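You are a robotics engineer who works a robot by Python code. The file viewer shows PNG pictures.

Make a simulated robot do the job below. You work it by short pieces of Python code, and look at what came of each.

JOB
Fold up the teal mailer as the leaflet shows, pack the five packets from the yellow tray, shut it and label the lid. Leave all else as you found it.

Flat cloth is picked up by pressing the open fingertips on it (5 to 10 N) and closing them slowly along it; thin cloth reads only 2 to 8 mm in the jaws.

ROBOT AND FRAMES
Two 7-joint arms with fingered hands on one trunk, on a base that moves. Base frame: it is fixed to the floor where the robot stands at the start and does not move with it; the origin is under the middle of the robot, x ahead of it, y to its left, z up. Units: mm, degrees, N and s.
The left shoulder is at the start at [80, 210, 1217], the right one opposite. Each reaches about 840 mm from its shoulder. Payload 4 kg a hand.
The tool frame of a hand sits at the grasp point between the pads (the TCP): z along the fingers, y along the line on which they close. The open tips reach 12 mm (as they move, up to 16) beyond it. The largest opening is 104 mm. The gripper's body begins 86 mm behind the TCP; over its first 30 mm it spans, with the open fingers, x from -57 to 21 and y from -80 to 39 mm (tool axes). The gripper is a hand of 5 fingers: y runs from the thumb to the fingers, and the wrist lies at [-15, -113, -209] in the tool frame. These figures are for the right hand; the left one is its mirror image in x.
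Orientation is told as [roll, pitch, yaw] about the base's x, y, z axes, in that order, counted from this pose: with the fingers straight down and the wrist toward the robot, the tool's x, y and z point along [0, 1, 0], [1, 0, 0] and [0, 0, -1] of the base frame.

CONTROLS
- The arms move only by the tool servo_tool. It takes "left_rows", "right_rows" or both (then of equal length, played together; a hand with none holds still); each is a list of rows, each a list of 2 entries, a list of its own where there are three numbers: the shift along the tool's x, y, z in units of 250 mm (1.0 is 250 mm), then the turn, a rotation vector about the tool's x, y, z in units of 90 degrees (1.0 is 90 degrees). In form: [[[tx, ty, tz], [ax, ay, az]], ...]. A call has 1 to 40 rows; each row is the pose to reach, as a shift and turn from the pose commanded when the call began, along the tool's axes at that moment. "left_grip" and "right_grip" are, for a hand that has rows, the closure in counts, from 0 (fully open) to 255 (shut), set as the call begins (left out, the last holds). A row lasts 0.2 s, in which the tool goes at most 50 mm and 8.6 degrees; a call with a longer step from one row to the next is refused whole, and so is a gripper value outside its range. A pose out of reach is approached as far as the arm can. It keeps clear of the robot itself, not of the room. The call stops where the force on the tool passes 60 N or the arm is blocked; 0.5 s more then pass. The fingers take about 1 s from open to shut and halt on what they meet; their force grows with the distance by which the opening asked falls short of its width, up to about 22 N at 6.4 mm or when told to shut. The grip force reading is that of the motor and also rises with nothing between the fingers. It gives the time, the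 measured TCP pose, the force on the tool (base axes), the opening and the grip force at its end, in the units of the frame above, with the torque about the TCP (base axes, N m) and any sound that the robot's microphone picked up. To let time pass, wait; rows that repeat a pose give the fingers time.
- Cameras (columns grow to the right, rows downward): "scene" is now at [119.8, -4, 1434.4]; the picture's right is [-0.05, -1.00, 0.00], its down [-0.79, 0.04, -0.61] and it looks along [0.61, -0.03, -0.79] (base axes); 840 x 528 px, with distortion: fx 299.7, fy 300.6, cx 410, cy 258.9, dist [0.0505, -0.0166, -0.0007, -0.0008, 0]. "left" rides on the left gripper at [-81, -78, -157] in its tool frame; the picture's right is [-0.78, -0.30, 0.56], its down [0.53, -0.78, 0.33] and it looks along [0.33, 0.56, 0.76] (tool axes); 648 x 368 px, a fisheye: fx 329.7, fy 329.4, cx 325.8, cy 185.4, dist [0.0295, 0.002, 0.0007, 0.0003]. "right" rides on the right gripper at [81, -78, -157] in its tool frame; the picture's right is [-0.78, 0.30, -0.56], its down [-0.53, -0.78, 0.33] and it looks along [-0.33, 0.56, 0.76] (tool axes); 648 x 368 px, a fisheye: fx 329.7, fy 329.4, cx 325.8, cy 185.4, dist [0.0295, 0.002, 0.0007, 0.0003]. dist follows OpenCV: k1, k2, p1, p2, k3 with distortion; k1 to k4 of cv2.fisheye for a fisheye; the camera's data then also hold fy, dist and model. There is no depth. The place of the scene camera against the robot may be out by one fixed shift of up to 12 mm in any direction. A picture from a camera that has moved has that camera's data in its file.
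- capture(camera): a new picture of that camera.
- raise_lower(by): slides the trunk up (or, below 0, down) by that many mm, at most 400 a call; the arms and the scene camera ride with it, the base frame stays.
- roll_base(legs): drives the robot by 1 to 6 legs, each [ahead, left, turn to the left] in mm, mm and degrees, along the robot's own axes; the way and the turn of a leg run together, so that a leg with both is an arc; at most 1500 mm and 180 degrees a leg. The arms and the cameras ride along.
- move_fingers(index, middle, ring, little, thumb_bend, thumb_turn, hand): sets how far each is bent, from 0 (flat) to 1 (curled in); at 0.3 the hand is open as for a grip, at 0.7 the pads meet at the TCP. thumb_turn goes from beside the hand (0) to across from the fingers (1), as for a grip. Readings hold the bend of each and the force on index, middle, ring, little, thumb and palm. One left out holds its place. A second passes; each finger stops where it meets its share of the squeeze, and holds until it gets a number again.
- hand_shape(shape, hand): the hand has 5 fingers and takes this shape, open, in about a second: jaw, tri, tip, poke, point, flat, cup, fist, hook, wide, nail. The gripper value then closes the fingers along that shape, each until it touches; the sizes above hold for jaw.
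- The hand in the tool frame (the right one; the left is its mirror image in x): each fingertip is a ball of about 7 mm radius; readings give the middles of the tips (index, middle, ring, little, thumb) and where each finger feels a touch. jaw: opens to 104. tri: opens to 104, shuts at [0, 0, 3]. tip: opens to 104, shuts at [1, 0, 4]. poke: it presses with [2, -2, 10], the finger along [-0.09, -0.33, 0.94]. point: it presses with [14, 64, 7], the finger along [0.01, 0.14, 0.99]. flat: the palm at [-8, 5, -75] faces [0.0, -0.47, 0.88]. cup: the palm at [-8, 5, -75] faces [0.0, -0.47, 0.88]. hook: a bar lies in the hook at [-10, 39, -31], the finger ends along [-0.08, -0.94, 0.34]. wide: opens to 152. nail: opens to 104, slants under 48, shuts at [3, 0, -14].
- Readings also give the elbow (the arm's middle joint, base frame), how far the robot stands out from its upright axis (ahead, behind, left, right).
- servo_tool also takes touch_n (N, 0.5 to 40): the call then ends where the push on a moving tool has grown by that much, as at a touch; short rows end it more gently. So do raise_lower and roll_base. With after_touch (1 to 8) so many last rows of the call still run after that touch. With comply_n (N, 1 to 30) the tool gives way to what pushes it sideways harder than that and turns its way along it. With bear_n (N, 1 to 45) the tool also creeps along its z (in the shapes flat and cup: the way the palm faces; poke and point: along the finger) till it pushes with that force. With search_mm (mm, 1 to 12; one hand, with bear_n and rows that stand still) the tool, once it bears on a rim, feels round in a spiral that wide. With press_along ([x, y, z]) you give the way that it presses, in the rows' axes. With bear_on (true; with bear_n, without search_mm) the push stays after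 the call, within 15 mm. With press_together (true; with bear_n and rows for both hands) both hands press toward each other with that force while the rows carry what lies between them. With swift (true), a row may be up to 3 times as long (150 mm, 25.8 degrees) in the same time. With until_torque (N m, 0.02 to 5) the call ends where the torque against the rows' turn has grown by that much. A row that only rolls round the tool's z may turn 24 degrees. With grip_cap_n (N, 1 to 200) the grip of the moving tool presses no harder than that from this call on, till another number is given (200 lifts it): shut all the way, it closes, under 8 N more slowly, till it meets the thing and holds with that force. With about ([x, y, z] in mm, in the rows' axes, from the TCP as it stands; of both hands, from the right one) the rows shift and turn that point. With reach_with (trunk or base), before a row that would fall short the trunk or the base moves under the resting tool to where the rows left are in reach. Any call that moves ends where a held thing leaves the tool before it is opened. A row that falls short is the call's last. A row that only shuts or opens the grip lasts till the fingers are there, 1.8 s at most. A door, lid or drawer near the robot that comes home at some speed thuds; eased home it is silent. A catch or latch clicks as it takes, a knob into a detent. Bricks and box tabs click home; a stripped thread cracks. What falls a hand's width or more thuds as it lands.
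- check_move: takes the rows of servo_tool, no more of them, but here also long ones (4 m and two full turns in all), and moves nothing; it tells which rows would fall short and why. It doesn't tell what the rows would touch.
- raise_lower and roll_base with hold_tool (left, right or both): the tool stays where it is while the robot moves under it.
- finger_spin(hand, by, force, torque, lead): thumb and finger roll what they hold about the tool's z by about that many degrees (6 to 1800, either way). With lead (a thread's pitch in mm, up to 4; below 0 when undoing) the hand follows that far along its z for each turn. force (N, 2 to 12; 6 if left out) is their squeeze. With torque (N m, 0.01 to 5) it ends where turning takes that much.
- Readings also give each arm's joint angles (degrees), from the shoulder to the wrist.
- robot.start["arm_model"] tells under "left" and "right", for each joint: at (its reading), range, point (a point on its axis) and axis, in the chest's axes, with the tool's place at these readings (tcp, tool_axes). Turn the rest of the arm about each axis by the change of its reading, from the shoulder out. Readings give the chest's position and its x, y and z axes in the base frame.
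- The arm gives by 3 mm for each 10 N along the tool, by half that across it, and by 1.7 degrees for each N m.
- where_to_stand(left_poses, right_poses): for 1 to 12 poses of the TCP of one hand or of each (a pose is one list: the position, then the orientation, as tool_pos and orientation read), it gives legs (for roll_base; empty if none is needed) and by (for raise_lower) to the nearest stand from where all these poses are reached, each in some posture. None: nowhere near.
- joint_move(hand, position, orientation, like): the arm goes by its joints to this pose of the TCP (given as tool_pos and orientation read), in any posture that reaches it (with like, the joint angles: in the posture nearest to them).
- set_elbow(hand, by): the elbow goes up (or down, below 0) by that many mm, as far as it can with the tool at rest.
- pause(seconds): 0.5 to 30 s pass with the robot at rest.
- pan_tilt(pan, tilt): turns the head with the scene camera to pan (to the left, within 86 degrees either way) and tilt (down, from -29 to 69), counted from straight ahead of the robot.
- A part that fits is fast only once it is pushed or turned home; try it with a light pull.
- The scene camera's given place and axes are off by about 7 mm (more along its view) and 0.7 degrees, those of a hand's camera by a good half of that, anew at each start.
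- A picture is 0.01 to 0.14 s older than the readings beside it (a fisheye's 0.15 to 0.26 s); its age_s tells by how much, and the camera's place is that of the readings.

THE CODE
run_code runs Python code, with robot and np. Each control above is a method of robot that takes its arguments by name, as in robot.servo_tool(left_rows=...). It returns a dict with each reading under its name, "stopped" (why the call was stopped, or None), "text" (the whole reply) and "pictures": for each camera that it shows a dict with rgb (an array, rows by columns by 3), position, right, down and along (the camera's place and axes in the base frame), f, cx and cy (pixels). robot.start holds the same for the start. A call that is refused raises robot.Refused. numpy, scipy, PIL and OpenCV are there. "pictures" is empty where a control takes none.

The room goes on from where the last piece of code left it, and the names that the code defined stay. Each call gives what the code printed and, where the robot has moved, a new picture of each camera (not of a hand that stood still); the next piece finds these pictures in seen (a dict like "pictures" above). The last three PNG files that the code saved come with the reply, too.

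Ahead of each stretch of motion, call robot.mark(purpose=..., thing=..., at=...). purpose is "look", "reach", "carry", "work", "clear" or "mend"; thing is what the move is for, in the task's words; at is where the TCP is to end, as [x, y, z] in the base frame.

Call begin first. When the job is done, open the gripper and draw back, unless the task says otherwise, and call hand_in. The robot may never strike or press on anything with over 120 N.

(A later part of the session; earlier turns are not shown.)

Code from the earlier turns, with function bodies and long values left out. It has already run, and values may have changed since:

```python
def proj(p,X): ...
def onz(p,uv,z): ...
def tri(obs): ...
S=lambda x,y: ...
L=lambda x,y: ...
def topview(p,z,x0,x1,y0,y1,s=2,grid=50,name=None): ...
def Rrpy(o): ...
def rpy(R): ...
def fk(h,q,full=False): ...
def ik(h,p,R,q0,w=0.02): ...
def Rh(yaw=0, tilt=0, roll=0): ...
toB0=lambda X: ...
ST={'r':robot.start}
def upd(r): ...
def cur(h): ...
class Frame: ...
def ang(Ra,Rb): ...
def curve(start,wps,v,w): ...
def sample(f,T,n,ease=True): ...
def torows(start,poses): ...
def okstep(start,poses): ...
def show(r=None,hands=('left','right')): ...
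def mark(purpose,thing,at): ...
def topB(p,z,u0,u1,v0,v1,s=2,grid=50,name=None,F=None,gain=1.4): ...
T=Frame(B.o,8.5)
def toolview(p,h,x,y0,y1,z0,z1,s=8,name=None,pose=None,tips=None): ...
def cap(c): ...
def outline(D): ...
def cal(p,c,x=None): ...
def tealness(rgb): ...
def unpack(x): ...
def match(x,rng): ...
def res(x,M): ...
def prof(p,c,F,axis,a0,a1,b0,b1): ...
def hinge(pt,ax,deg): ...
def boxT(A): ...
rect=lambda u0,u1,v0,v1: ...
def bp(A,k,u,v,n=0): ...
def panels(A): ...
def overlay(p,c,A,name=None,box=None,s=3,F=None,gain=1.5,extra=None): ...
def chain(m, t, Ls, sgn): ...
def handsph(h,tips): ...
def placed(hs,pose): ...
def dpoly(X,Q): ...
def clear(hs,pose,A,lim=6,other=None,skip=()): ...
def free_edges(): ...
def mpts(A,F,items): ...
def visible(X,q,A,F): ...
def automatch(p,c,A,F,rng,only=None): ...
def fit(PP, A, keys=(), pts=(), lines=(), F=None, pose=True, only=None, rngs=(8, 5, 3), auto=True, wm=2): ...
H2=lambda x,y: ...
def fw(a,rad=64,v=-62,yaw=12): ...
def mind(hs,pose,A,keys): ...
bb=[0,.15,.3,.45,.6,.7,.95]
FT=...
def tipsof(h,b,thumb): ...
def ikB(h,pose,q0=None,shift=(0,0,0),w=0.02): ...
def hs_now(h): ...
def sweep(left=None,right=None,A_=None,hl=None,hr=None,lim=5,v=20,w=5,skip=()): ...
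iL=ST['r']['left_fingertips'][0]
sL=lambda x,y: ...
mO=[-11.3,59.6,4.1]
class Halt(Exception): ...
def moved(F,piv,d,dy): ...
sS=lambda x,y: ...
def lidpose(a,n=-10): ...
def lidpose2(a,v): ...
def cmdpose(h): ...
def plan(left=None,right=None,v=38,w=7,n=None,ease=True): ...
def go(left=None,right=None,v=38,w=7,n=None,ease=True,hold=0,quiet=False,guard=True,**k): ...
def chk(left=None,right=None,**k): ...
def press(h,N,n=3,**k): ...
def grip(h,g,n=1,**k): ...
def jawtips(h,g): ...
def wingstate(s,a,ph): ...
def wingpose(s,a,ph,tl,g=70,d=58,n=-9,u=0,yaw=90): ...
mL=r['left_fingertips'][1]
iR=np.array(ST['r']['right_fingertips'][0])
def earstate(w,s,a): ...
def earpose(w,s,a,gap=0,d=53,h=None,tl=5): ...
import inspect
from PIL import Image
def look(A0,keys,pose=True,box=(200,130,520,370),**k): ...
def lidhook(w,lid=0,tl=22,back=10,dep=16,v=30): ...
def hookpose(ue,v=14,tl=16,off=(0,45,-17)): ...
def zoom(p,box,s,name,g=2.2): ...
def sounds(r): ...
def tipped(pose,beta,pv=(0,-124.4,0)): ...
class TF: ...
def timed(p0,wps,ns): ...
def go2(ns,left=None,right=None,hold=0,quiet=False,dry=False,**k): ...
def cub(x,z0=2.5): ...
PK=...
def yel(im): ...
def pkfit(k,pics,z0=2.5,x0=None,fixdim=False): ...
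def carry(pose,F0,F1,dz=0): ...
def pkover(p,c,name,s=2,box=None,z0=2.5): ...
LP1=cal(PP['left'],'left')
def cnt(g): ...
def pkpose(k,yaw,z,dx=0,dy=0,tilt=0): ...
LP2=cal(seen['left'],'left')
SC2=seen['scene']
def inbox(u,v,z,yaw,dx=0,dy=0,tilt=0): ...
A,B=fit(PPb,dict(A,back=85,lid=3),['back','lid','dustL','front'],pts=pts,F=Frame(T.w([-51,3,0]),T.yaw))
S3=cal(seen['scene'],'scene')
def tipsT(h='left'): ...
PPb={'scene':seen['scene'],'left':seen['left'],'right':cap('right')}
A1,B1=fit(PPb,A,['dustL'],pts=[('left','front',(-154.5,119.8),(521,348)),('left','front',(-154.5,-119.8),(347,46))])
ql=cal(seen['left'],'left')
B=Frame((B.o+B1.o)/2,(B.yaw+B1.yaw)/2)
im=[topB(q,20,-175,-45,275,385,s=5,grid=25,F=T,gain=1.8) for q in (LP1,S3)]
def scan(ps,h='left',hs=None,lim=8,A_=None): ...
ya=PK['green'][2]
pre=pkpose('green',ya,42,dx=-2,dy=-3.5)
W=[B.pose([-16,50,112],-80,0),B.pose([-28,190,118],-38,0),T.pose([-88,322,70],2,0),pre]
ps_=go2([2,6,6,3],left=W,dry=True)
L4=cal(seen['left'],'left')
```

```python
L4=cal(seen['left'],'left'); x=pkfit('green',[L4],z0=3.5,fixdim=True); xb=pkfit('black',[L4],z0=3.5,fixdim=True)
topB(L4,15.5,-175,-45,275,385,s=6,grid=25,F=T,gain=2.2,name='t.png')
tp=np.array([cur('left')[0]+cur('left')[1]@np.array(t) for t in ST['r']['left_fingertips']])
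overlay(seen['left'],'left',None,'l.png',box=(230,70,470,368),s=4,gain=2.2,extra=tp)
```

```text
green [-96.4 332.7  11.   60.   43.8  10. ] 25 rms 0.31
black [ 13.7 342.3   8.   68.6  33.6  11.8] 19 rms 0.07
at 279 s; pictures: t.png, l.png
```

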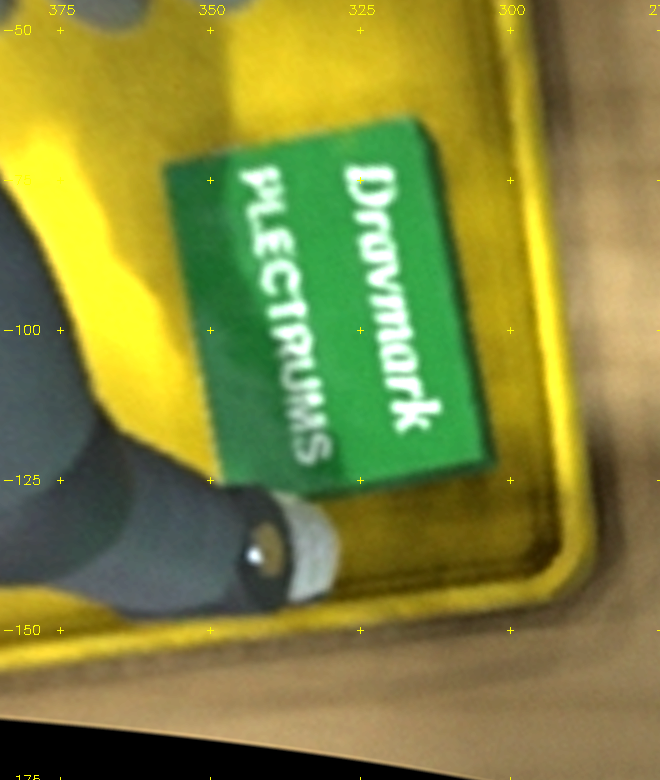

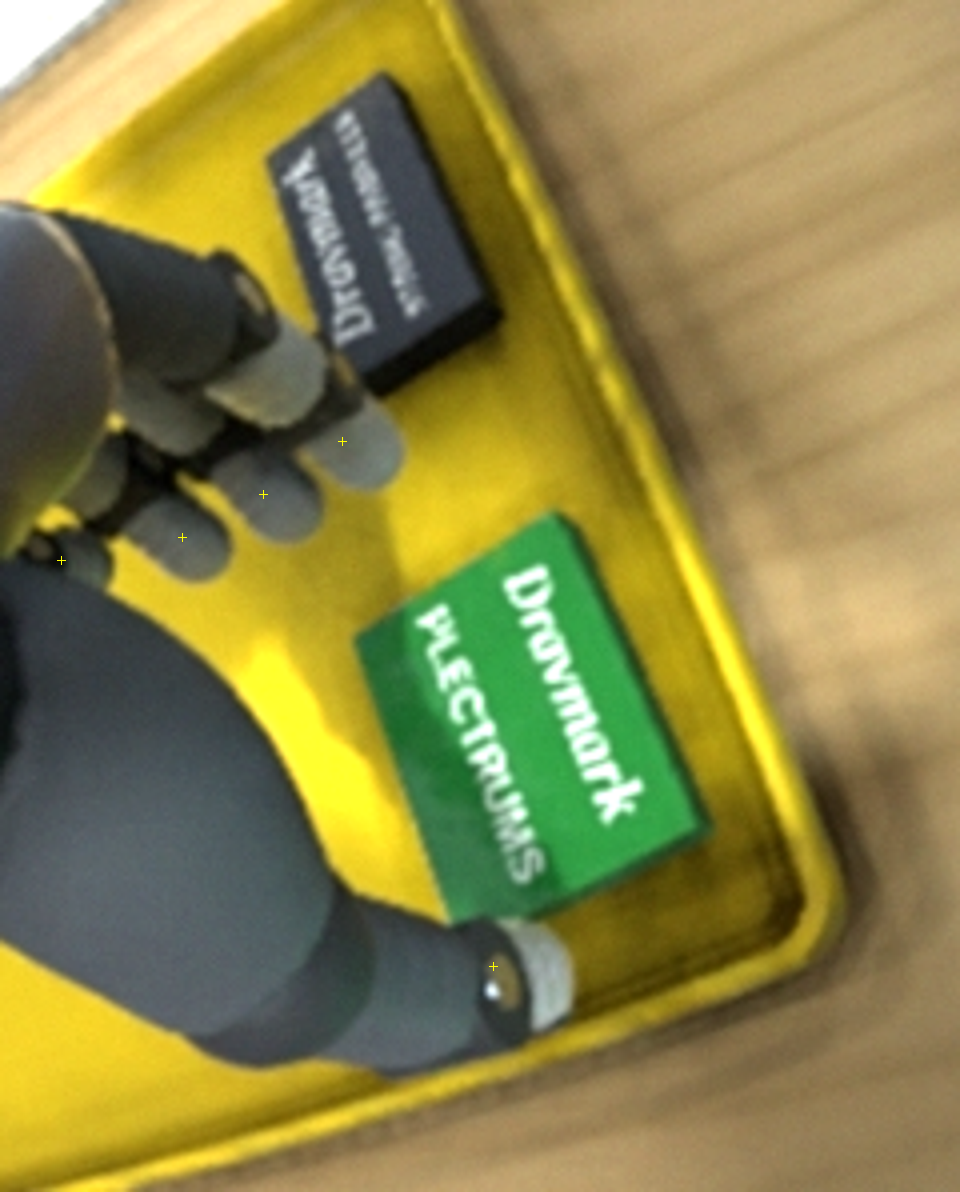

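```python
PK['green']=(PK['green']+x)/2; PK['black']=(PK['black']+xb)/2
g0=pkpose('green',ya,14.6,dx=1.5,dy=-4.8)
r=go2([4],left=[g0]); tipsT()
assert np.linalg.norm(r['left_force'])<9
r=grip('left',255,n=1,grip_cap_n=12); show(r,['left']); tipsT()
```

```text
t 279.9 stopped: None
left B [-34.8 329.6  16.1] rpyB [ 0.2 -0.4 10.3] F [-0.   1.1  4.5] gap 73.0 ff [0.0, 2.5, 0.1, 0.0, 2.9, 0.0]
   idx [  8.1 331.5  12.8] mid [  5.4 348.2  12.9] thumb [-78.6 321.6  12.3] q [ 55.   4. -32. 108.   9. -75. -11.]
  >> left_touch: [-, [8.3, 42.6, 11.9], -, -, [-3.1, -48.4, 11.1]]
  TCP [-90.1 332.2  16.1] tips z [12.8, 12.9, 15.6, 29.5, 12.3] touch z [None, 4.5, None, None, 4.7] grip 0.1
t 280.6 stopped: None
left B [-33.6 329.5  16. ] rpyB [ 0.2 -0.5 10.2] F [-0.2 -0.2  5.3] gap 59.2 ff [2.2, 1.0, 0.0, 0.0, 2.6, 0.1]
   idx [  2.7 329.9  13. ] mid [ -0.2 346.8  12.9] thumb [-72.9 322.7  12.3] q [ 55.   4. -32. 109.   9. -75. -11.]
  >> left_touch: [[-10.2, 39.0, 12.1], [7.2, 34.1, 8.7], -, -, [-2.9, -42.1, 9.2]]
  TCP [-88.9 332.1  16. ] tips z [13.0, 12.9, 16.7, 26.5, 12.3] touch z [4.2, 7.6, None, None, 6.4] grip 0.1
at 281 s; pictures: scene, left
```

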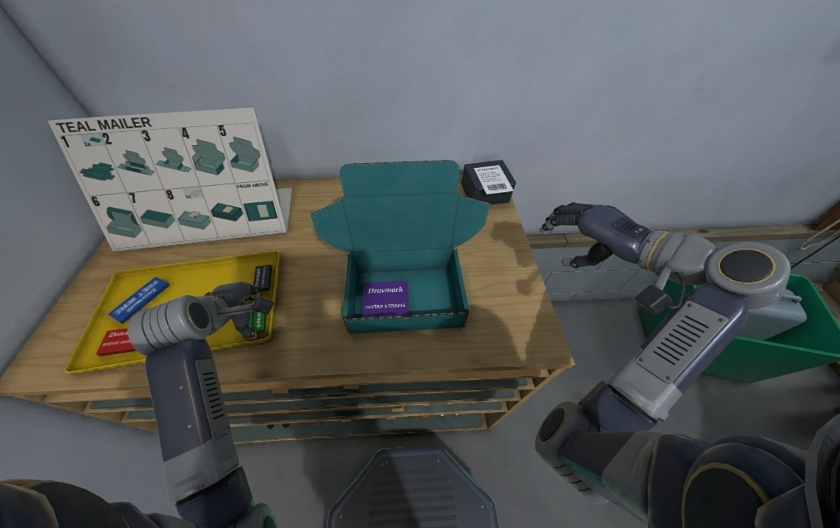

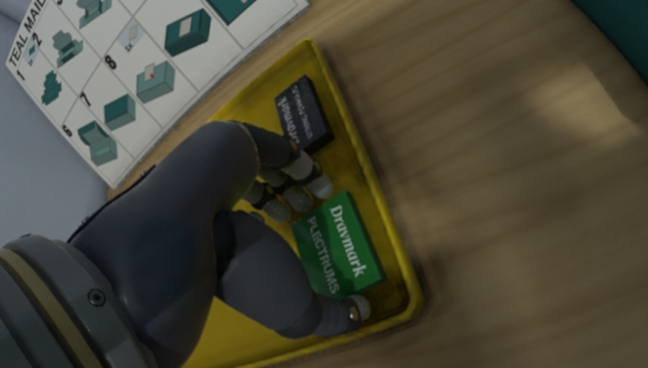

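```python
r=grip('left',255,n=2); show(r,['left']); tipsT()
p0,R0_=cur('left')
mark('carry','green packet',inbox(0,-62,15,-6)[0])
r=go2([4],left=[(p0+[0,0,26],R0_)]); tipsT(); print(r['left_fingertips'])
```

```text
t 281.5 stopped: None
left B [-33.9 329.5  16.1] rpyB [ 0.3 -0.2 10.2] F [-2.1 -0.2  5.1] gap 54.3 ff [7.7, 3.0, 1.4, 0.0, 12.6, 0.1]
   idx [  0.1 329.4  12.2] mid [ -1.9 346.6  12.2] thumb [-69.9 323.4  12.8] q [ 55.   4. -32. 108.   9. -75. -11.]
  >> left_touch: [[-6.6, 30.1, 6.0], [11.1, 29.4, 3.5], [25.3, 28.2, 1.8], -, [-0.9, -32.2, 4.9]]
  TCP [-89.2 332.1  16.1] tips z [12.2, 12.2, 15.9, 29.9, 12.8] touch z [10.2, 12.8, 14.5, None, 11.1] grip 12.0
t 282.6 stopped: None
left B [-34.8 328.8  40.3] rpyB [ 0.2 -0.1 10.3] F [ 0.1 -0.3 -0.3] gap 53.7 ff [5.9, 3.4, 1.5, 0.1, 10.9, 0.1]
   idx [ -0.7 328.8  36.3] mid [ -2.8 346.   36.3] thumb [-70.7 322.7  37. ] q [ 54.   6. -32. 112.  10. -80.  -8.]
  >> left_touch: [[-5.5, 29.1, 4.0], [11.2, 29.2, 3.6], [25.0, 28.0, 1.2], -, [-0.4, -31.0, 3.1]]
  TCP [-90.  331.4  40.3] tips z [36.3, 36.3, 41.5, 53.9, 37.0] touch z [36.3, 36.8, 39.2, None, 37.1] grip 12.0
[[-6.1, 33.5, 4.0], [11.2, 34.5, 4.1], [28.2, 32.4, -1.0], [43.2, 42.8, -13.4], [0.4, -36.5, 3.2]]
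at 283 s; pictures: scene, left
```

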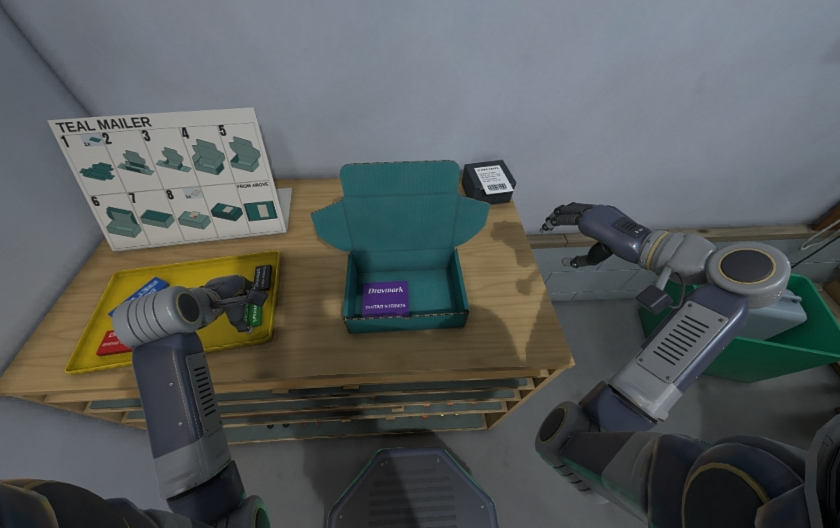

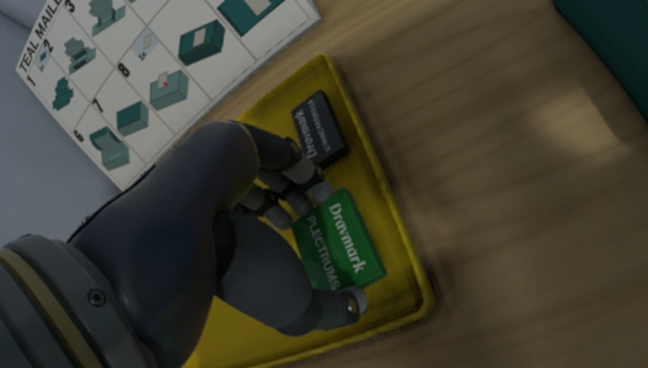

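```python
def carrypath(u,v,z,yaw,ya0,dx=0,dy=0,mid=None):
    p0,R0_=cur('left'); b0=B.l(p0)
    return [B.pose([b0[0]*.6-5,(b0[1]+140)/2,100],(ya0*2+yaw)/3,0),B.pose([-8,125,110],(ya0+2*yaw)/3,0),inbox(u,v+22,104,yaw,dx,dy),inbox(u,v,58,yaw,dx,dy),inbox(u,v,z,yaw,dx,dy)]
W=carrypath(0,-62,14.8,-3,10,1.5,-1); ns=[4,3,5,2,4]
ps_=go2(ns,left=W,dry=True); sc=scan(ps_); print(sc)
print(clear(handsph('left',jawtips('left',72)),W[-1],A,lim=10))
assert all(k.startswith(('base','table','other')) for k in sc)
r=go2(ns,left=W); tipsT()
```

```text
{'other': (123, 13), 'base:index3': (1, 17), 'base:middle3': (1, 17), 'base:thumb3': (2, 17), 'table:index3': (4, 17), 'table:middle3': (4, 17), 'base:ring3': (6, 17), 'table:thumb3': (5, 17)}
{'base:index3': -1, 'base:middle3': -2, 'base:ring3': 3, 'base:thumb3': 0, 'table:index3': 2, 'table:middle3': 1, 'table:ring3': 5, 'table:thumb3': 2}
t 286.5 stopped: None
left B [ -2.6 -62.7  16.2] rpyB [ 0.2  0.  -3. ] F [-0.3  0.4  0.5] gap 53.7 ff [5.6, 3.5, 2.1, 0.0, 11.1, 0.1]
   idx [ 30.5 -70.5  12.2] mid [ 32.4 -53.3  12.1] thumb [-38.5 -59.4  13.1] q [ -6.  33. -53.  84.  -5. -83.  57.]
  >> left_touch: [[-6.3, 28.2, 4.0], [11.2, 28.2, 3.6], [25.3, 28.7, 1.7], -, [1.2, -31.0, 3.8]]
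  TCP [-53.5 -59.7  16.2] tips z [12.2, 12.1, 17.3, 29.8, 13.1] touch z [12.2, 12.6, 14.6, None, 12.4] grip 11.7
at 287 s; pictures: scene, left
```

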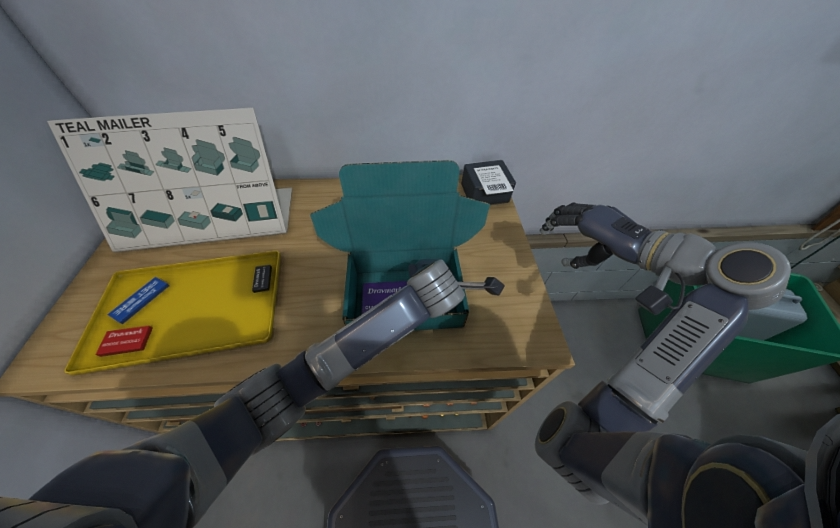

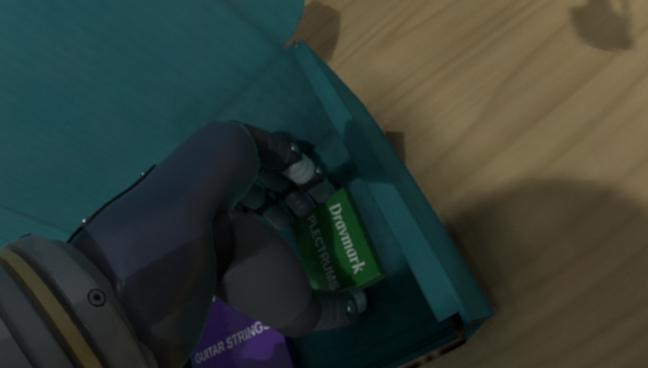

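```python
def fetch(k,yaw,gap,z,dx,dy=0,via=None,ns=None,cap_=12,name=None):
    p0,R0_=cur('left'); b0=B.l(p0); y0=np.degrees(np.arctan2(*(B.R.T@R0_[:,1])[[1,0]]))
    g0=pkpose(k,yaw,z,dx,dy); g1=pkpose(k,yaw,z+38,dx,dy); b1=B.l(g1[0])
    W=[(p0+[0,0,-.6],R0_),(p0+[0,0,45],R0_),B.pose([b0[0],b0[1]+28,108],y0,0),B.pose([b0[0]*.6+b1[0]*.4,175,112],y0*.6+yaw*.4,0),B.pose([b1[0],b1[1]-30,78],y0*.1+yaw*.9,0),g1,g0]
    ns=ns or [2,2,2,max(2,int(np.ceil((150-b0[1])/40))),max(3,int(np.ceil((b1[1]-205)/38))),2,4]
    ps_=go2(ns,left=W,dry=True); sc=scan(ps_,hs=handsph('left',jawtips('left',gap)),lim=5)
    bad={a:b for a,b in sc.items() if not a.startswith(('base','table')) and b[0]<5}; assert not bad,bad
    mark('reach',k+' packet',g0[0])
    r=go2(ns,left=W,left_grip=cnt(gap),grip_cap_n=200); tipsT(); return r
r=fetch('black',PK['black'][2],84,15.8,2.5)
assert np.linalg.norm(r['left_force'])<9
r=grip('left',255,n=3,grip_cap_n=12); show(r,['left']); tipsT()
```

```text
Traceback (most recent call last):
  File "code126", line 11, in <module>
    r=fetch('black',PK['black'][2],84,15.8,2.5)
  File "code126", line 8, in fetch
    bad={a:b for a,b in sc.items() if not a.startswith(('base','table')) and b[0]<5}; assert not bad,bad
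                                                                                             ^^^^^^^
AssertionError: {'lid:middle2': (1, 9), 'lid:middle3': (2, 9), 'lid:middle1': (2, 9), 'dustL:ring2': (-9, 10), 'dustL:middle1': (-10, 10), 'dustL:middle2': (-9, 10), 'dustL:middle3': (-8, 10), 'dustL:ring3': (-9, 10), 'dustL:ring1': (-7, 10), 'dustL:little3': (0, 10), 'dustL:index2': (-9, 11), 'dustL:index1': (-10, 11), 'dustL:index3': (-4, 11), 'dustL:little1': (4, 10), 'dustL:little2': (-1, 10)}
at 287 s; pictures: scene
```

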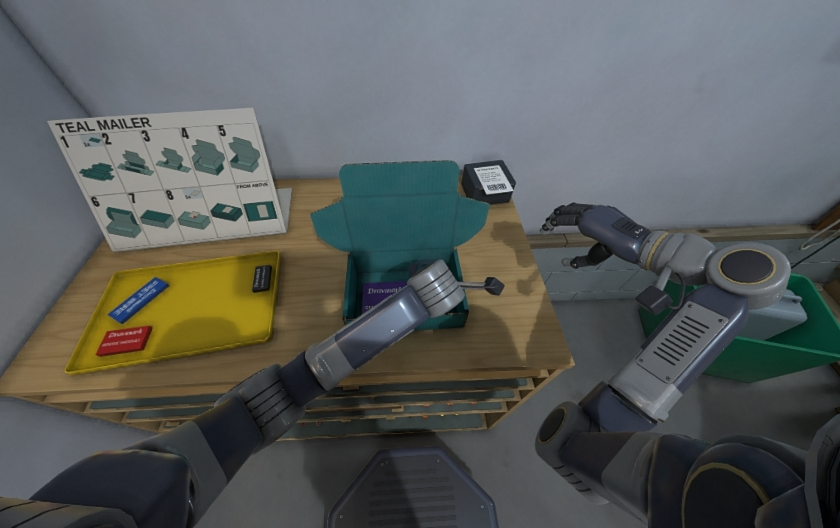

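```python
def fetch(k,yaw,gap,z,dx,dy=0,ns=None):
    p0,R0_=cur('left'); b0=B.l(p0); y0=np.degrees(np.arctan2(*(B.R.T@R0_[:,1])[[1,0]]))
    g0=pkpose(k,yaw,z,dx,dy); g1=pkpose(k,yaw,z+38,dx,dy); b1=B.l(g1[0])
    W=[(p0+[0,0,-.6],R0_),(p0+[0,0,45],R0_),B.pose([b0[0]-3,b0[1]+26,108],y0,0),B.pose([min(-8,b1[0]*.4),200,108],y0*.6+yaw*.4,0),B.pose([b1[0]-6,b1[1]-25,78],y0*.1+yaw*.9,0),g1,g0]
    ns=ns or [2,2,2,max(2,int(np.ceil((175-b0[1])/39))),max(4,int(np.ceil((b1[1]-225)/38))),2,4]
    ps_=go2(ns,left=W,dry=True); sc=scan(ps_,hs=handsph('left',jawtips('left',gap)),lim=5)
    bad={a:b for a,b in sc.items() if not a.startswith(('base','table')) and b[0]<5}; assert not bad,bad
    mark('reach',k+' packet',g0[0])
    r=go2(ns,left=W,left_grip=cnt(gap),grip_cap_n=200); tipsT(); return r
r=fetch('black',PK['black'][2],84,15.8,2.5)
assert np.linalg.norm(r['left_force'])<9
r=grip('left',255,n=3,grip_cap_n=12); show(r,['left']); tipsT()
```

```text
t 292.3 stopped: None
left B [ 71.5 335.2  16.5] rpyB [-0.3  0.   7.4] F [0.1 0.7 2.5] gap 84.6 ff [0.1, 3.1, 0.1, 0.1, 0.1, 0.0]
   idx [120.9 336.3  12.3] mid [118.7 352.3  12.7] thumb [ 22.4 329.   13.3] q [ 45.  26. -36.  86.  16. -70.   0.]
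  >> left_touch: [-, [10.7, 50.3, 11.4], -, -, -]
  TCP [ 16.1 339.   16.5] tips z [12.3, 12.7, 16.7, 32.6, 13.3] touch z [None, 5.0, None, None, None] grip 0.1
t 294.0 stopped: None
left B [ 71.5 334.8  16.3] rpyB [-0.3  0.   7.4] F [-0.3  1.4  3.2] gap 64.8 ff [5.4, 7.3, 0.1, 0.1, 9.6, 0.0]
   idx [113.1 334.   12. ] mid [111.1 351.8  13. ] thumb [ 32.6 330.   14.1] q [ 45.  26. -36.  86.  16. -70.   0.]
  >> left_touch: [[-5.4, 36.3, 4.2], [10.8, 37.9, 6.7], -, -, [0.4, -33.7, 2.7]]
  TCP [ 16.2 338.6  16.3] tips z [12.0, 13.0, 16.3, 28.0, 14.1] touch z [12.1, 9.5, None, None, 13.6] grip 11.1
at 294 s; pictures: scene, left
```

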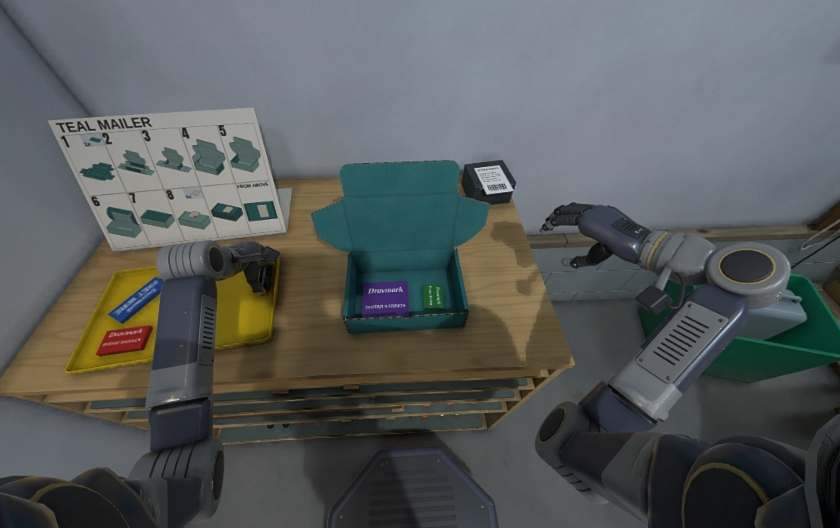

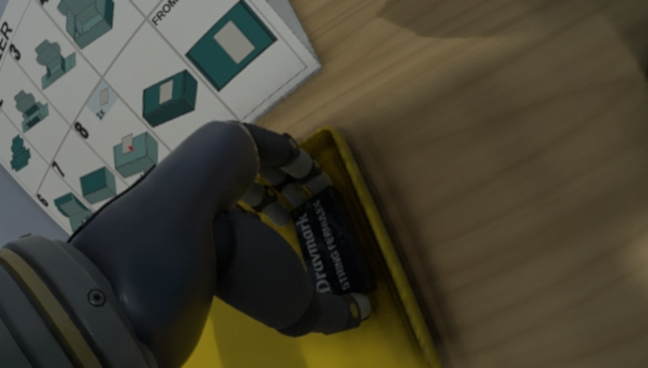

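```python
def carry_to(k,u,v,z,yaw,dx,dy,vias,ns):
    p0,R0_=cur('left')
    W=[(p0+[0,0,14],R0_)]+vias+[inbox(u-2,v+20,104,yaw,dx,dy),inbox(u,v,z+36,yaw,dx,dy),inbox(u,v,z,yaw,dx,dy)]
    ps_=go2(ns,left=W,dry=True); sc=scan(ps_,lim=5)
    bad={a:b for a,b in sc.items() if not a.startswith(('base','table')) and b[0]<5}; assert not bad,bad
    mark('carry',k+' packet',W[-1][0])
    r=go2(ns,left=W); tipsT(); return r
r=carry_to('black',-3,-61,25.2,-3,2.5,1.5,[B.pose([25,275,84],5,0),B.pose([-8,190,108],3,0)],[2,3,3,7,2,4])
```

```text
t 298.5 stopped: None
left B [ -3.  -62.3  23.7] rpyB [ 0.2 -0.1 -2.9] F [-0.5 -0.5  5.3] gap 64.9 ff [6.5, 4.5, 0.3, 0.0, 11.1, 0.0]
   idx [ 36.3 -69.4  19.5] mid [ 37.1 -53.9  19.8] thumb [-42.5 -60.1  20.5] q [ -7.  33. -53.  85.  -4. -85.  57.]
  >> left_touch: [[-5.9, 34.8, 4.2], [10.6, 36.4, 4.1], -, -, [0.3, -34.1, 3.6]]
  TCP [-53.9 -59.4  23.7] tips z [19.5, 19.8, 23.9, 36.0, 20.5] touch z [19.5, 19.7, None, None, 20.0] grip 12.1
at 299 s; pictures: scene, left
```

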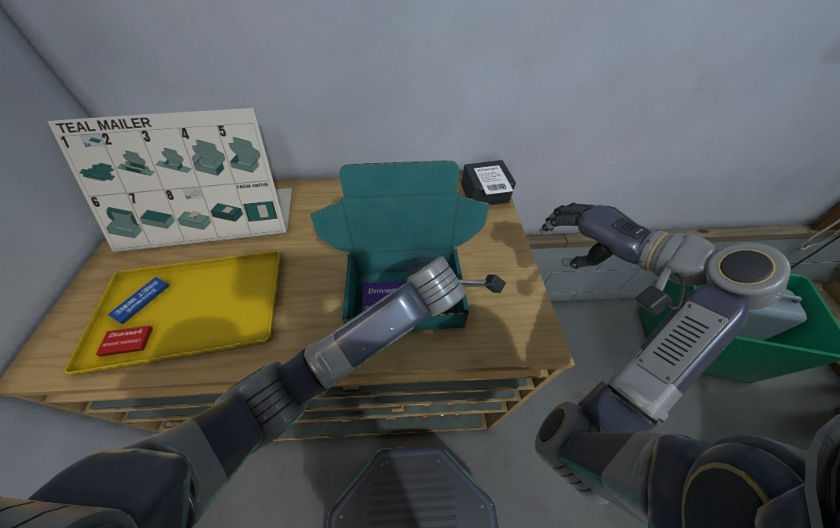

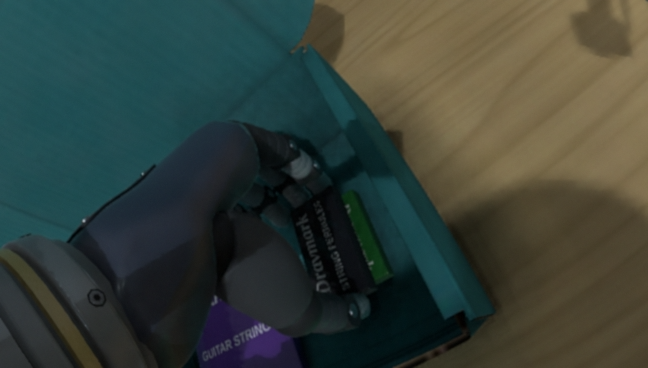

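```python
r=fetch('blue',PK['blue'][2]+90,76,16.0,3,ns=[2,2,2,6,12,2,4])
L5=cal(cap('left'),'left'); pkfit('blue',[L5],z0=3.5,fixdim=True); pkfit('red',[L5],z0=3.5,fixdim=True)
assert np.linalg.norm(r['left_force'])<9
r=grip('left',255,n=4,grip_cap_n=12); show(r,['left']); tipsT()
```

```text
t 306.0 stopped: None
left B [ 32.1 596.9  16.4] rpyB [ 0.1  0.  59.7] F [ 0.2 -0.5  1.8] gap 76.7 ff [0.0, 1.5, 0.0, 0.0, 0.0, 0.0]
   idx [ 59.6 631.7  12.4] mid [ 45.1 640.7  12. ] thumb [  8.7 557.1  13.1] q [ 52.  39. -22.  63.  -4. -68.  31.]
  >> left_touch: [-, [7.9, 44.8, 11.9], -, -, -]
  TCP [-26.2 600.2  16.4] tips z [12.4, 12.0, 16.4, 30.6, 13.1] touch z [None, 4.5, None, None, None] grip 0.0
blue [-26.3 596.9 -30.6 110.7  38.9  11.2] 22 rms 0.30
red [-124.5  577.1   96.3   80.3   50.2   11. ] 8 rms 0.10
t 307.9 stopped: None
left B [ 32.1 597.2  16.9] rpyB [ 0.1  0.  59.7] F [0.6 0.9 1.7] gap 35.6 ff [2.4, 1.2, 0.1, 0.1, 1.1, 0.0]
   idx [ 49.5 613.6  13. ] mid [ 33.2 622.6  13.4] thumb [ 16.  570.4  13.9] q [ 52.  39. -22.  64.  -4. -68.  31.]
  >> left_touch: [[-10.4, 23.0, 11.5], [10.0, 16.9, 5.6], -, -, [-0.1, -23.8, 3.8]]
  TCP [-26.2 600.5  16.9] tips z [13.0, 13.4, 16.6, 29.6, 13.9] touch z [5.4, 11.3, None, None, 13.1] grip 2.4
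at 308 s; pictures: scene, left
```

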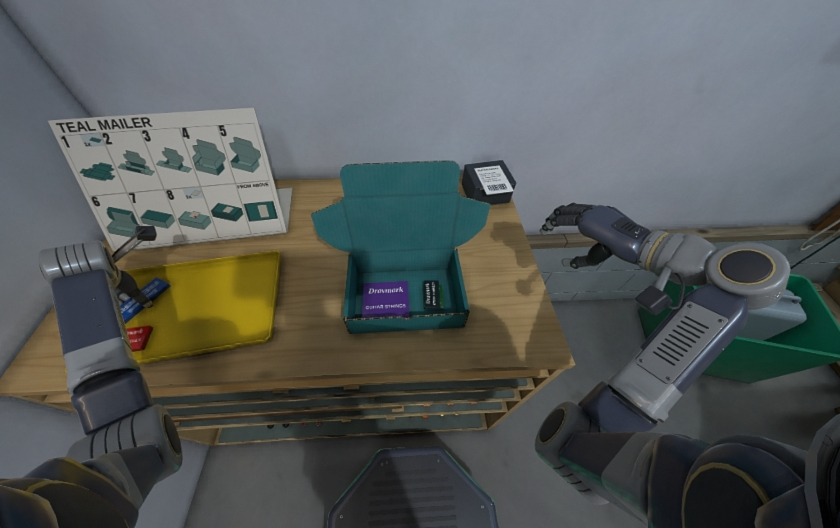

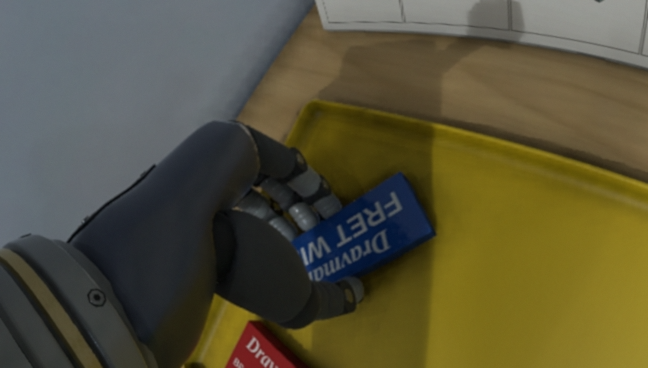

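```python
p0,R0_=cur('left')
r=go2([2],left=[(p0+[0,0,-1.6],R0_)],left_grip=255); tipsT()
assert r['left_grasp_force']>10
mark('carry','blue packet',inbox(-8,42,24,0,3)[0])
r=go2([3],left=[(p0+[0,0,20],R0_)]); tipsT(); print(r['left_fingertips'])
```

```text
t 308.6 stopped: None
left B [ 32.1 596.6  16.4] rpyB [ 0.  -0.1 59.7] F [1.4 0.2 3.4] gap 33.6 ff [10.1, 3.5, 1.3, 0.0, 12.7, 0.0]
   idx [ 47.6 611.9  12.1] mid [ 32.7 621.6  12.3] thumb [ 17.7 571.5  13. ] q [ 52.  39. -22.  64.  -4. -68.  31.]
  >> left_touch: [[-7.1, 19.2, 6.5], [10.8, 16.2, 4.3], [26.9, 15.7, 1.0], -, [-0.4, -23.8, 4.1]]
  TCP [-26.1 599.9  16.4] tips z [12.1, 12.3, 16.8, 28.8, 13.0] touch z [9.9, 12.1, 15.4, None, 12.3] grip 12.0
t 310.2 stopped: None
left B [ 33.2 595.8  36.1] rpyB [ 0.1  0.1 59.7] F [ 0.2 -0.7 -0.4] gap 31.5 ff [6.5, 3.7, 1.5, 0.0, 11.7, 0.1]
   idx [ 48.6 611.1  31.8] mid [ 34.5 619.5  31.9] thumb [ 18.8 570.7  32.9] q [ 51.  41. -22.  65.  -4. -71.  30.]
  >> left_touch: [[-5.9, 15.6, 3.5], [10.8, 16.2, 4.1], [27.4, 15.8, 1.5], -, [-0.4, -24.5, 3.7]]
  TCP [-25.1 599.1  36.1] tips z [31.8, 31.9, 36.5, 48.8, 32.9] touch z [32.6, 32.0, 34.6, None, 32.4] grip 12.6
[[-5.6, 21.0, 4.3], [10.9, 21.1, 4.2], [28.5, 20.0, -0.4], [42.7, 16.3, -12.7], [-0.2, -28.9, 3.3]]
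at 310 s; pictures: scene, left
```

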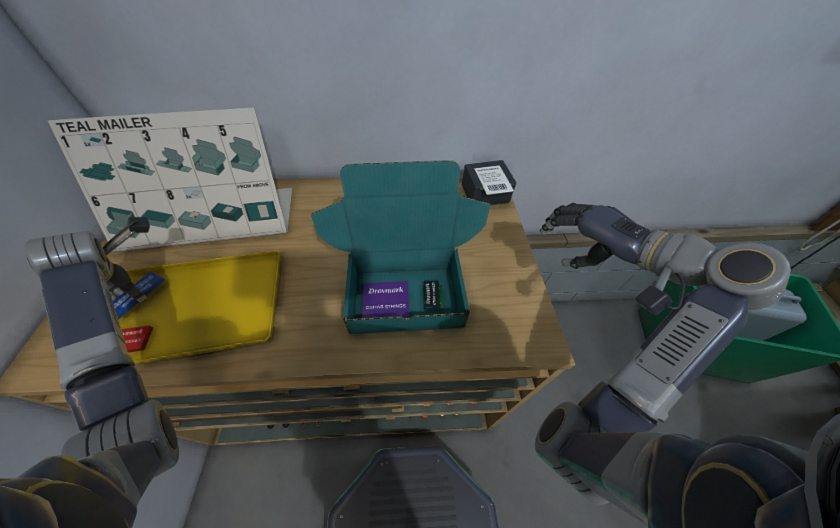

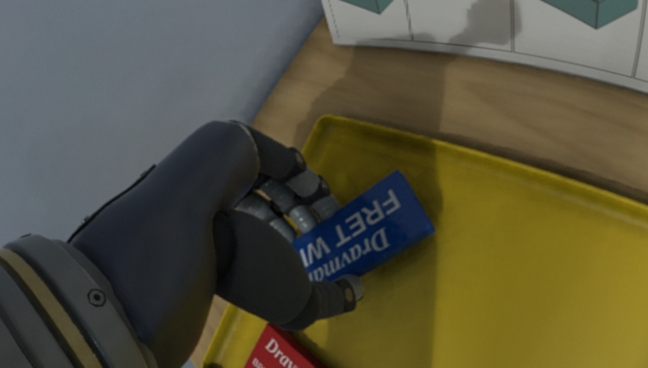

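```python
W=[B.pose([12,480,72],46,0),B.pose([-8,215,108],12,0),inbox(-8,64,104,0,-1.5,-4.3),inbox(-8,42,60,0,-1.5,-4.3),inbox(-8,42,24,0,-1.5,-4.3)]
ns=[4,7,5,2,4]
ps_=go2(ns,left=W,dry=True); sc=scan(ps_,lim=6); print(sc)
cs=np.array([[-1.5+a*56,-4.3+b*20,12] for a in(-1,1) for b in(-1,1)])
print([(int(B.l(p+cs@R.T)[:,1].min()),int(B.l(p+cs@R.T)[:,1].max()),int(B.l(p+cs@R.T)[:,2].min())) for p,R in ps_['left']])
assert all(k.startswith(('base','table','other')) for k in sc)
r=go2(ns,left=W); tipsT()
```

```text
{'other': (217, 17)}
[(532, 625, 28), (501, 598, 38), (460, 563, 50), (422, 529, 60), (386, 496, 66), (347, 461, 73), (306, 423, 80), (265, 383, 86), (225, 344, 91), (188, 306, 94), (153, 271, 96), (120, 236, 95), (86, 201, 95), (54, 168, 94), (27, 140, 93), (7, 119, 92), (-6, 105, 72), (-13, 97, 48), (-13, 97, 34), (-13, 97, 23), (-13, 97, 15), (-13, 97, 12)]
t 315.6 stopped: None
left B [-6.9 44.3 24.1] rpyB [ 0.1 -0.1 -0. ] F [ 0.4  0.2 -0.8] gap 30.5 ff [6.4, 3.7, 1.6, 0.0, 11.9, 0.1]
   idx [14.1 38.7 19.8] mid [14.2 55.2 20. ] thumb [-35.8  44.2  20.7] q [ 14.  20. -54.  99.  -8. -83.  41.]
  >> left_touch: [[-6.0, 16.5, 4.1], [11.1, 16.2, 4.0], [27.1, 15.6, 2.4], -, [-0.1, -23.8, 2.8]]
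  TCP [-59.   47.3  24.1] tips z [19.8, 20.0, 24.4, 36.9, 20.7] touch z [20.0, 20.1, 21.8, None, 21.3] grip 12.1
at 316 s; pictures: scene, left
```

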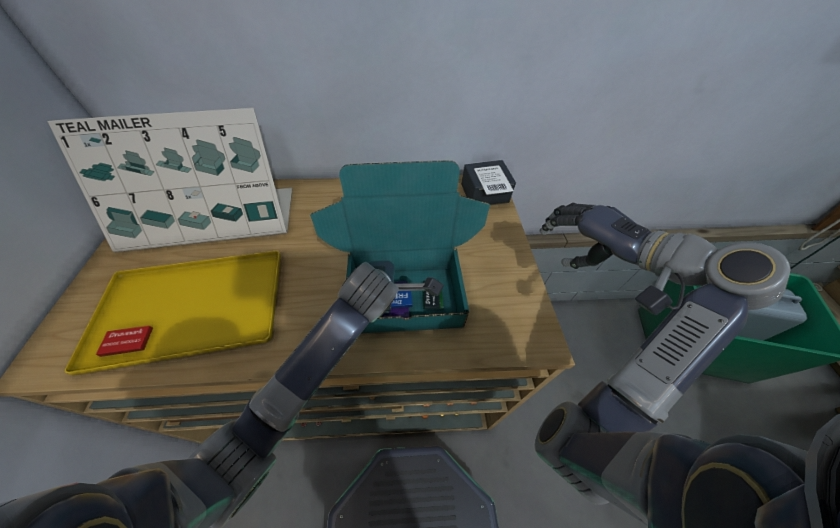

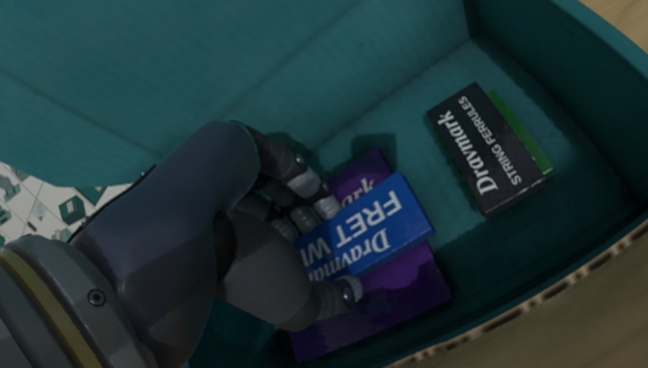

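```python
PK['red'][1]-=1.5
r=fetch('red',PK['red'][2]-90,66,15.6,2,dy=-2,ns=[2,2,2,4,10,2,4])
assert np.linalg.norm(r['left_force'])<9
r=grip('left',255,n=5,grip_cap_n=12); show(r,['left']); tipsT()
```

```text
t 321.9 stopped: None
left B [-62.1 573.8  15.7] rpyB [0.1 0.1 5.5] F [ 0.6 -0.2  3.6] gap 68.0 ff [0.0, 2.7, 0.1, 0.0, 0.0, 0.0]
   idx [-21.4 572.   11.9] mid [-23.2 588.   11.2] thumb [-103.2  569.9   11.8] q [ 71.  32. -18.  74.  36. -78. -46.]
  >> left_touch: [-, [8.1, 40.1, 12.1], -, -, -]
  TCP [-120.1  576.1   15.7] tips z [11.9, 11.2, 15.5, 26.9, 11.8] touch z [None, 3.5, None, None, None] grip 0.1
t 323.8 stopped: None
left B [-61.8 573.6  15.6] rpyB [ 0.  -0.1  5.5] F [2.4 0.2 3.7] gap 46.0 ff [7.1, 1.9, 1.0, 0.0, 7.7, 0.1]
   idx [-33.4 570.5  12.1] mid [-33.4 587.3  11.8] thumb [-93.  570.6  12.9] q [ 71.  32. -18.  74.  37. -78. -46.]
  >> left_touch: [[-8.2, 26.5, 6.8], [10.6, 22.9, 3.0], [26.9, 22.9, -0.2], -, [-1.2, -27.9, 4.5]]
  TCP [-119.8  575.9   15.6] tips z [12.1, 11.8, 15.4, 28.3, 12.9] touch z [8.8, 12.6, 15.8, None, 11.1] grip 11.7
at 324 s; pictures: scene, left
```

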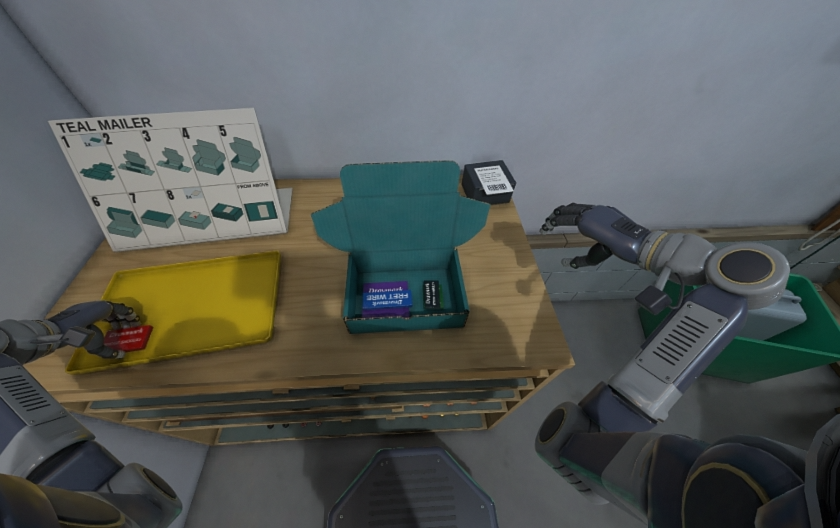

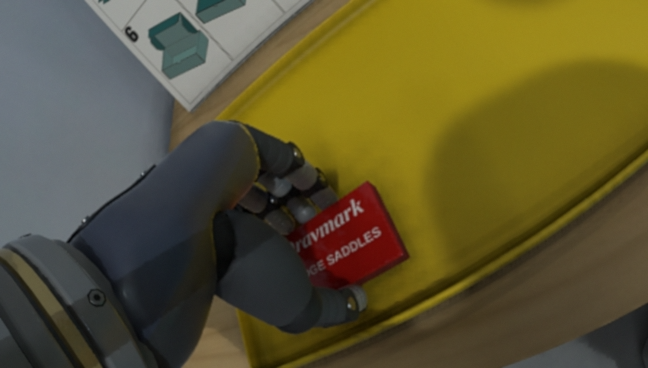

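```python
r=carry_to('red',-11,43,34.8,0,2,-2.5,[B.pose([-50,470,72],4,0),B.pose([-22,200,108],2,0)],[2,4,7,4,2,4])
```

```text
t 328.8 stopped: None
left B [-8.1 40.2 37.2] rpyB [-0.1  0.4  0.1] F [ 0.1 -0.2 -0.4] gap 44.9 ff [6.6, 3.4, 1.1, 0.0, 10.9, 0.1]
   idx [19.9 34.4 33.5] mid [20.3 51.6 33.2] thumb [-39.4  40.1  34.8] q [ 12.  21. -52. 101.  -7. -86.  42.]
  >> left_touch: [[-6.4, 23.1, 3.7], [11.2, 23.4, 4.2], [26.6, 22.5, -0.2], -, [-0.1, -27.0, 3.2]]
  TCP [-60.1  43.1  37.2] tips z [33.5, 33.2, 36.7, 49.4, 34.8] touch z [33.3, 32.8, 37.2, None, 34.2] grip 12.3
at 329 s; pictures: scene, left
```

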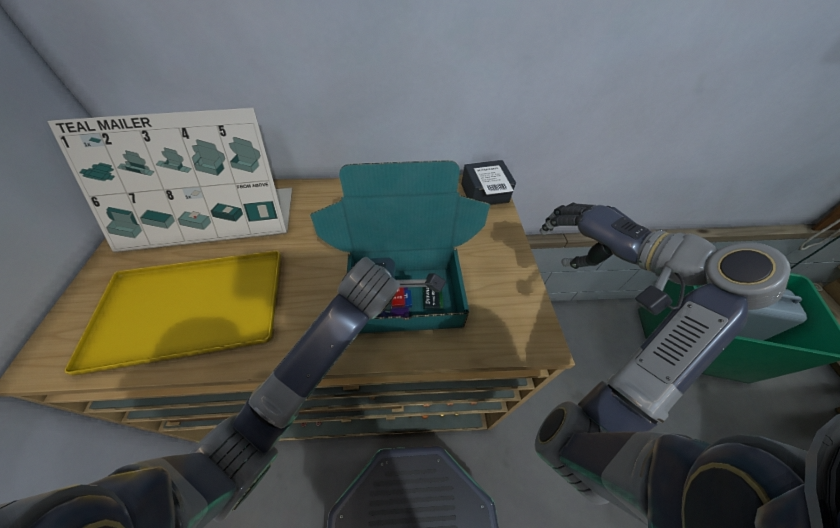

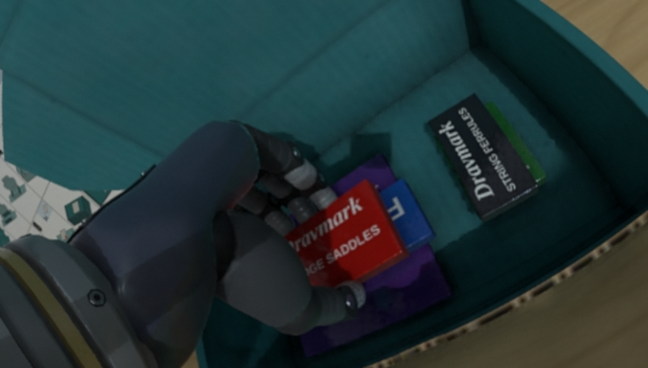

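```python
print(bb,[np.round(f[0],1) for f in FT]); print(mO,mL,iL,iR)
PPb={'scene':SC2 if False else seen['scene'],'right':cap('right')}
A1,B1=fit(PPb,A,['back','lid','dustL','dustR','tuck'],pts=[('right','sideR',(-80.5,-123),(36.5,238.3)),('right','sideR',(-80.5,-198.2),(44.5,180)),('right','sideR',(80.5,-123),(166.5,203))])
overlay(PPb['right'],'right',A1,'r.png',box=(0,0,324,260),s=4,F=B1)
overlay(PPb['scene'],'scene',A1,'s.png',box=(300,150,510,345),s=6,F=B1)
print(A1); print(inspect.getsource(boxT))
```

```text
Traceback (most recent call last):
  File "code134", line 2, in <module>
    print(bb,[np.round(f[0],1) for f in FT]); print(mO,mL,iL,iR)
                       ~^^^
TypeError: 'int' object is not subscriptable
at 329 s; pictures: none, as the robot has not moved
```

```python
print(bb,FT); print(mO,mL,iL,iR)
PPb={'scene':seen['scene'],'right':cap('right')}
A1,B1=fit(PPb,A,['back','lid','dustL','dustR','tuck'],pts=[('right','sideR',(-80.5,-123),(36.5,238.3)),('right','sideR',(-80.5,-198.2),(44.5,180)),('right','sideR',(80.5,-123),(166.5,203))])
overlay(PPb['right'],'right',A1,'r.png',box=(0,0,324,260),s=4,F=B1)
overlay(PPb['scene'],'scene',A1,'s.png',box=(300,150,510,345),s=6,F=B1)
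print(A1)
```

```text
[0, 0.15, 0.3, 0.45, 0.6, 0.7, 0.95] {0: [(11, 96.5, -25), (5.5, 82.4, -13), (6, 58, 3), (6, 39, 7), (6, 19, 4.7), (6, 7, 4), (5, -6, -48)], 1: [(-10.5, 105.5, -19), (-11, 86, -11), (-11, 59.4, 4.3), (-11, 40, 7.5), (-11, 20.8, 3.8), (-11, 7, 4), (-9, -4.3, -49)], 2: [(-33, 98, -24), (-28, 81, -14), (-28, 60, 0), (-28, 41, 3), (-27, 21, 0.4), (-27, 8, 0), (-25, -7, -55)], 3: [(-54, 78, -38), (-45, 70, -29), (-43, 57, -19), (-43, 40, -14), (-43, 22, -12.3), (-42, 10, -12), (-37, -8.7, -61)]}
[-11.3, 59.6, 4.1] [10.9, 59.1, 3.6] [-12.0, 96.1, -24.1] [ 11.   95.8 -23.8]
fit: shift [-0.2 -0.5  0.5] T pose [-51.8   2.5] 1.2 {'back': 84, 'lid': 4, 'dustL': 11, 'dustR': 5, 'tuck': 0} n {'scene': 57, 'right': 22} rms 0.42 [-0.4  1.4  0.3 -0.2  0.   0.1]
{'front': np.float64(86.65900896537367), 'back': np.float64(84.08904678090452), 'lid': np.float64(3.7569550860248087), 'tuck': np.float64(-0.3657389717533163), 'earFL': 90, 'earFR': 90, 'earBL': 90, 'earBR': 90, 'sideL': 90, 'sideR': np.float64(89.73100593162913), 'stripL': 90, 'stripR': 90, 'innerL': 90, 'innerR': 90, 'dustL': np.float64(10.59834242668441), 'dustR': np.float64(5.385321169811073)}
at 329 s; pictures: r.png, s.png
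```

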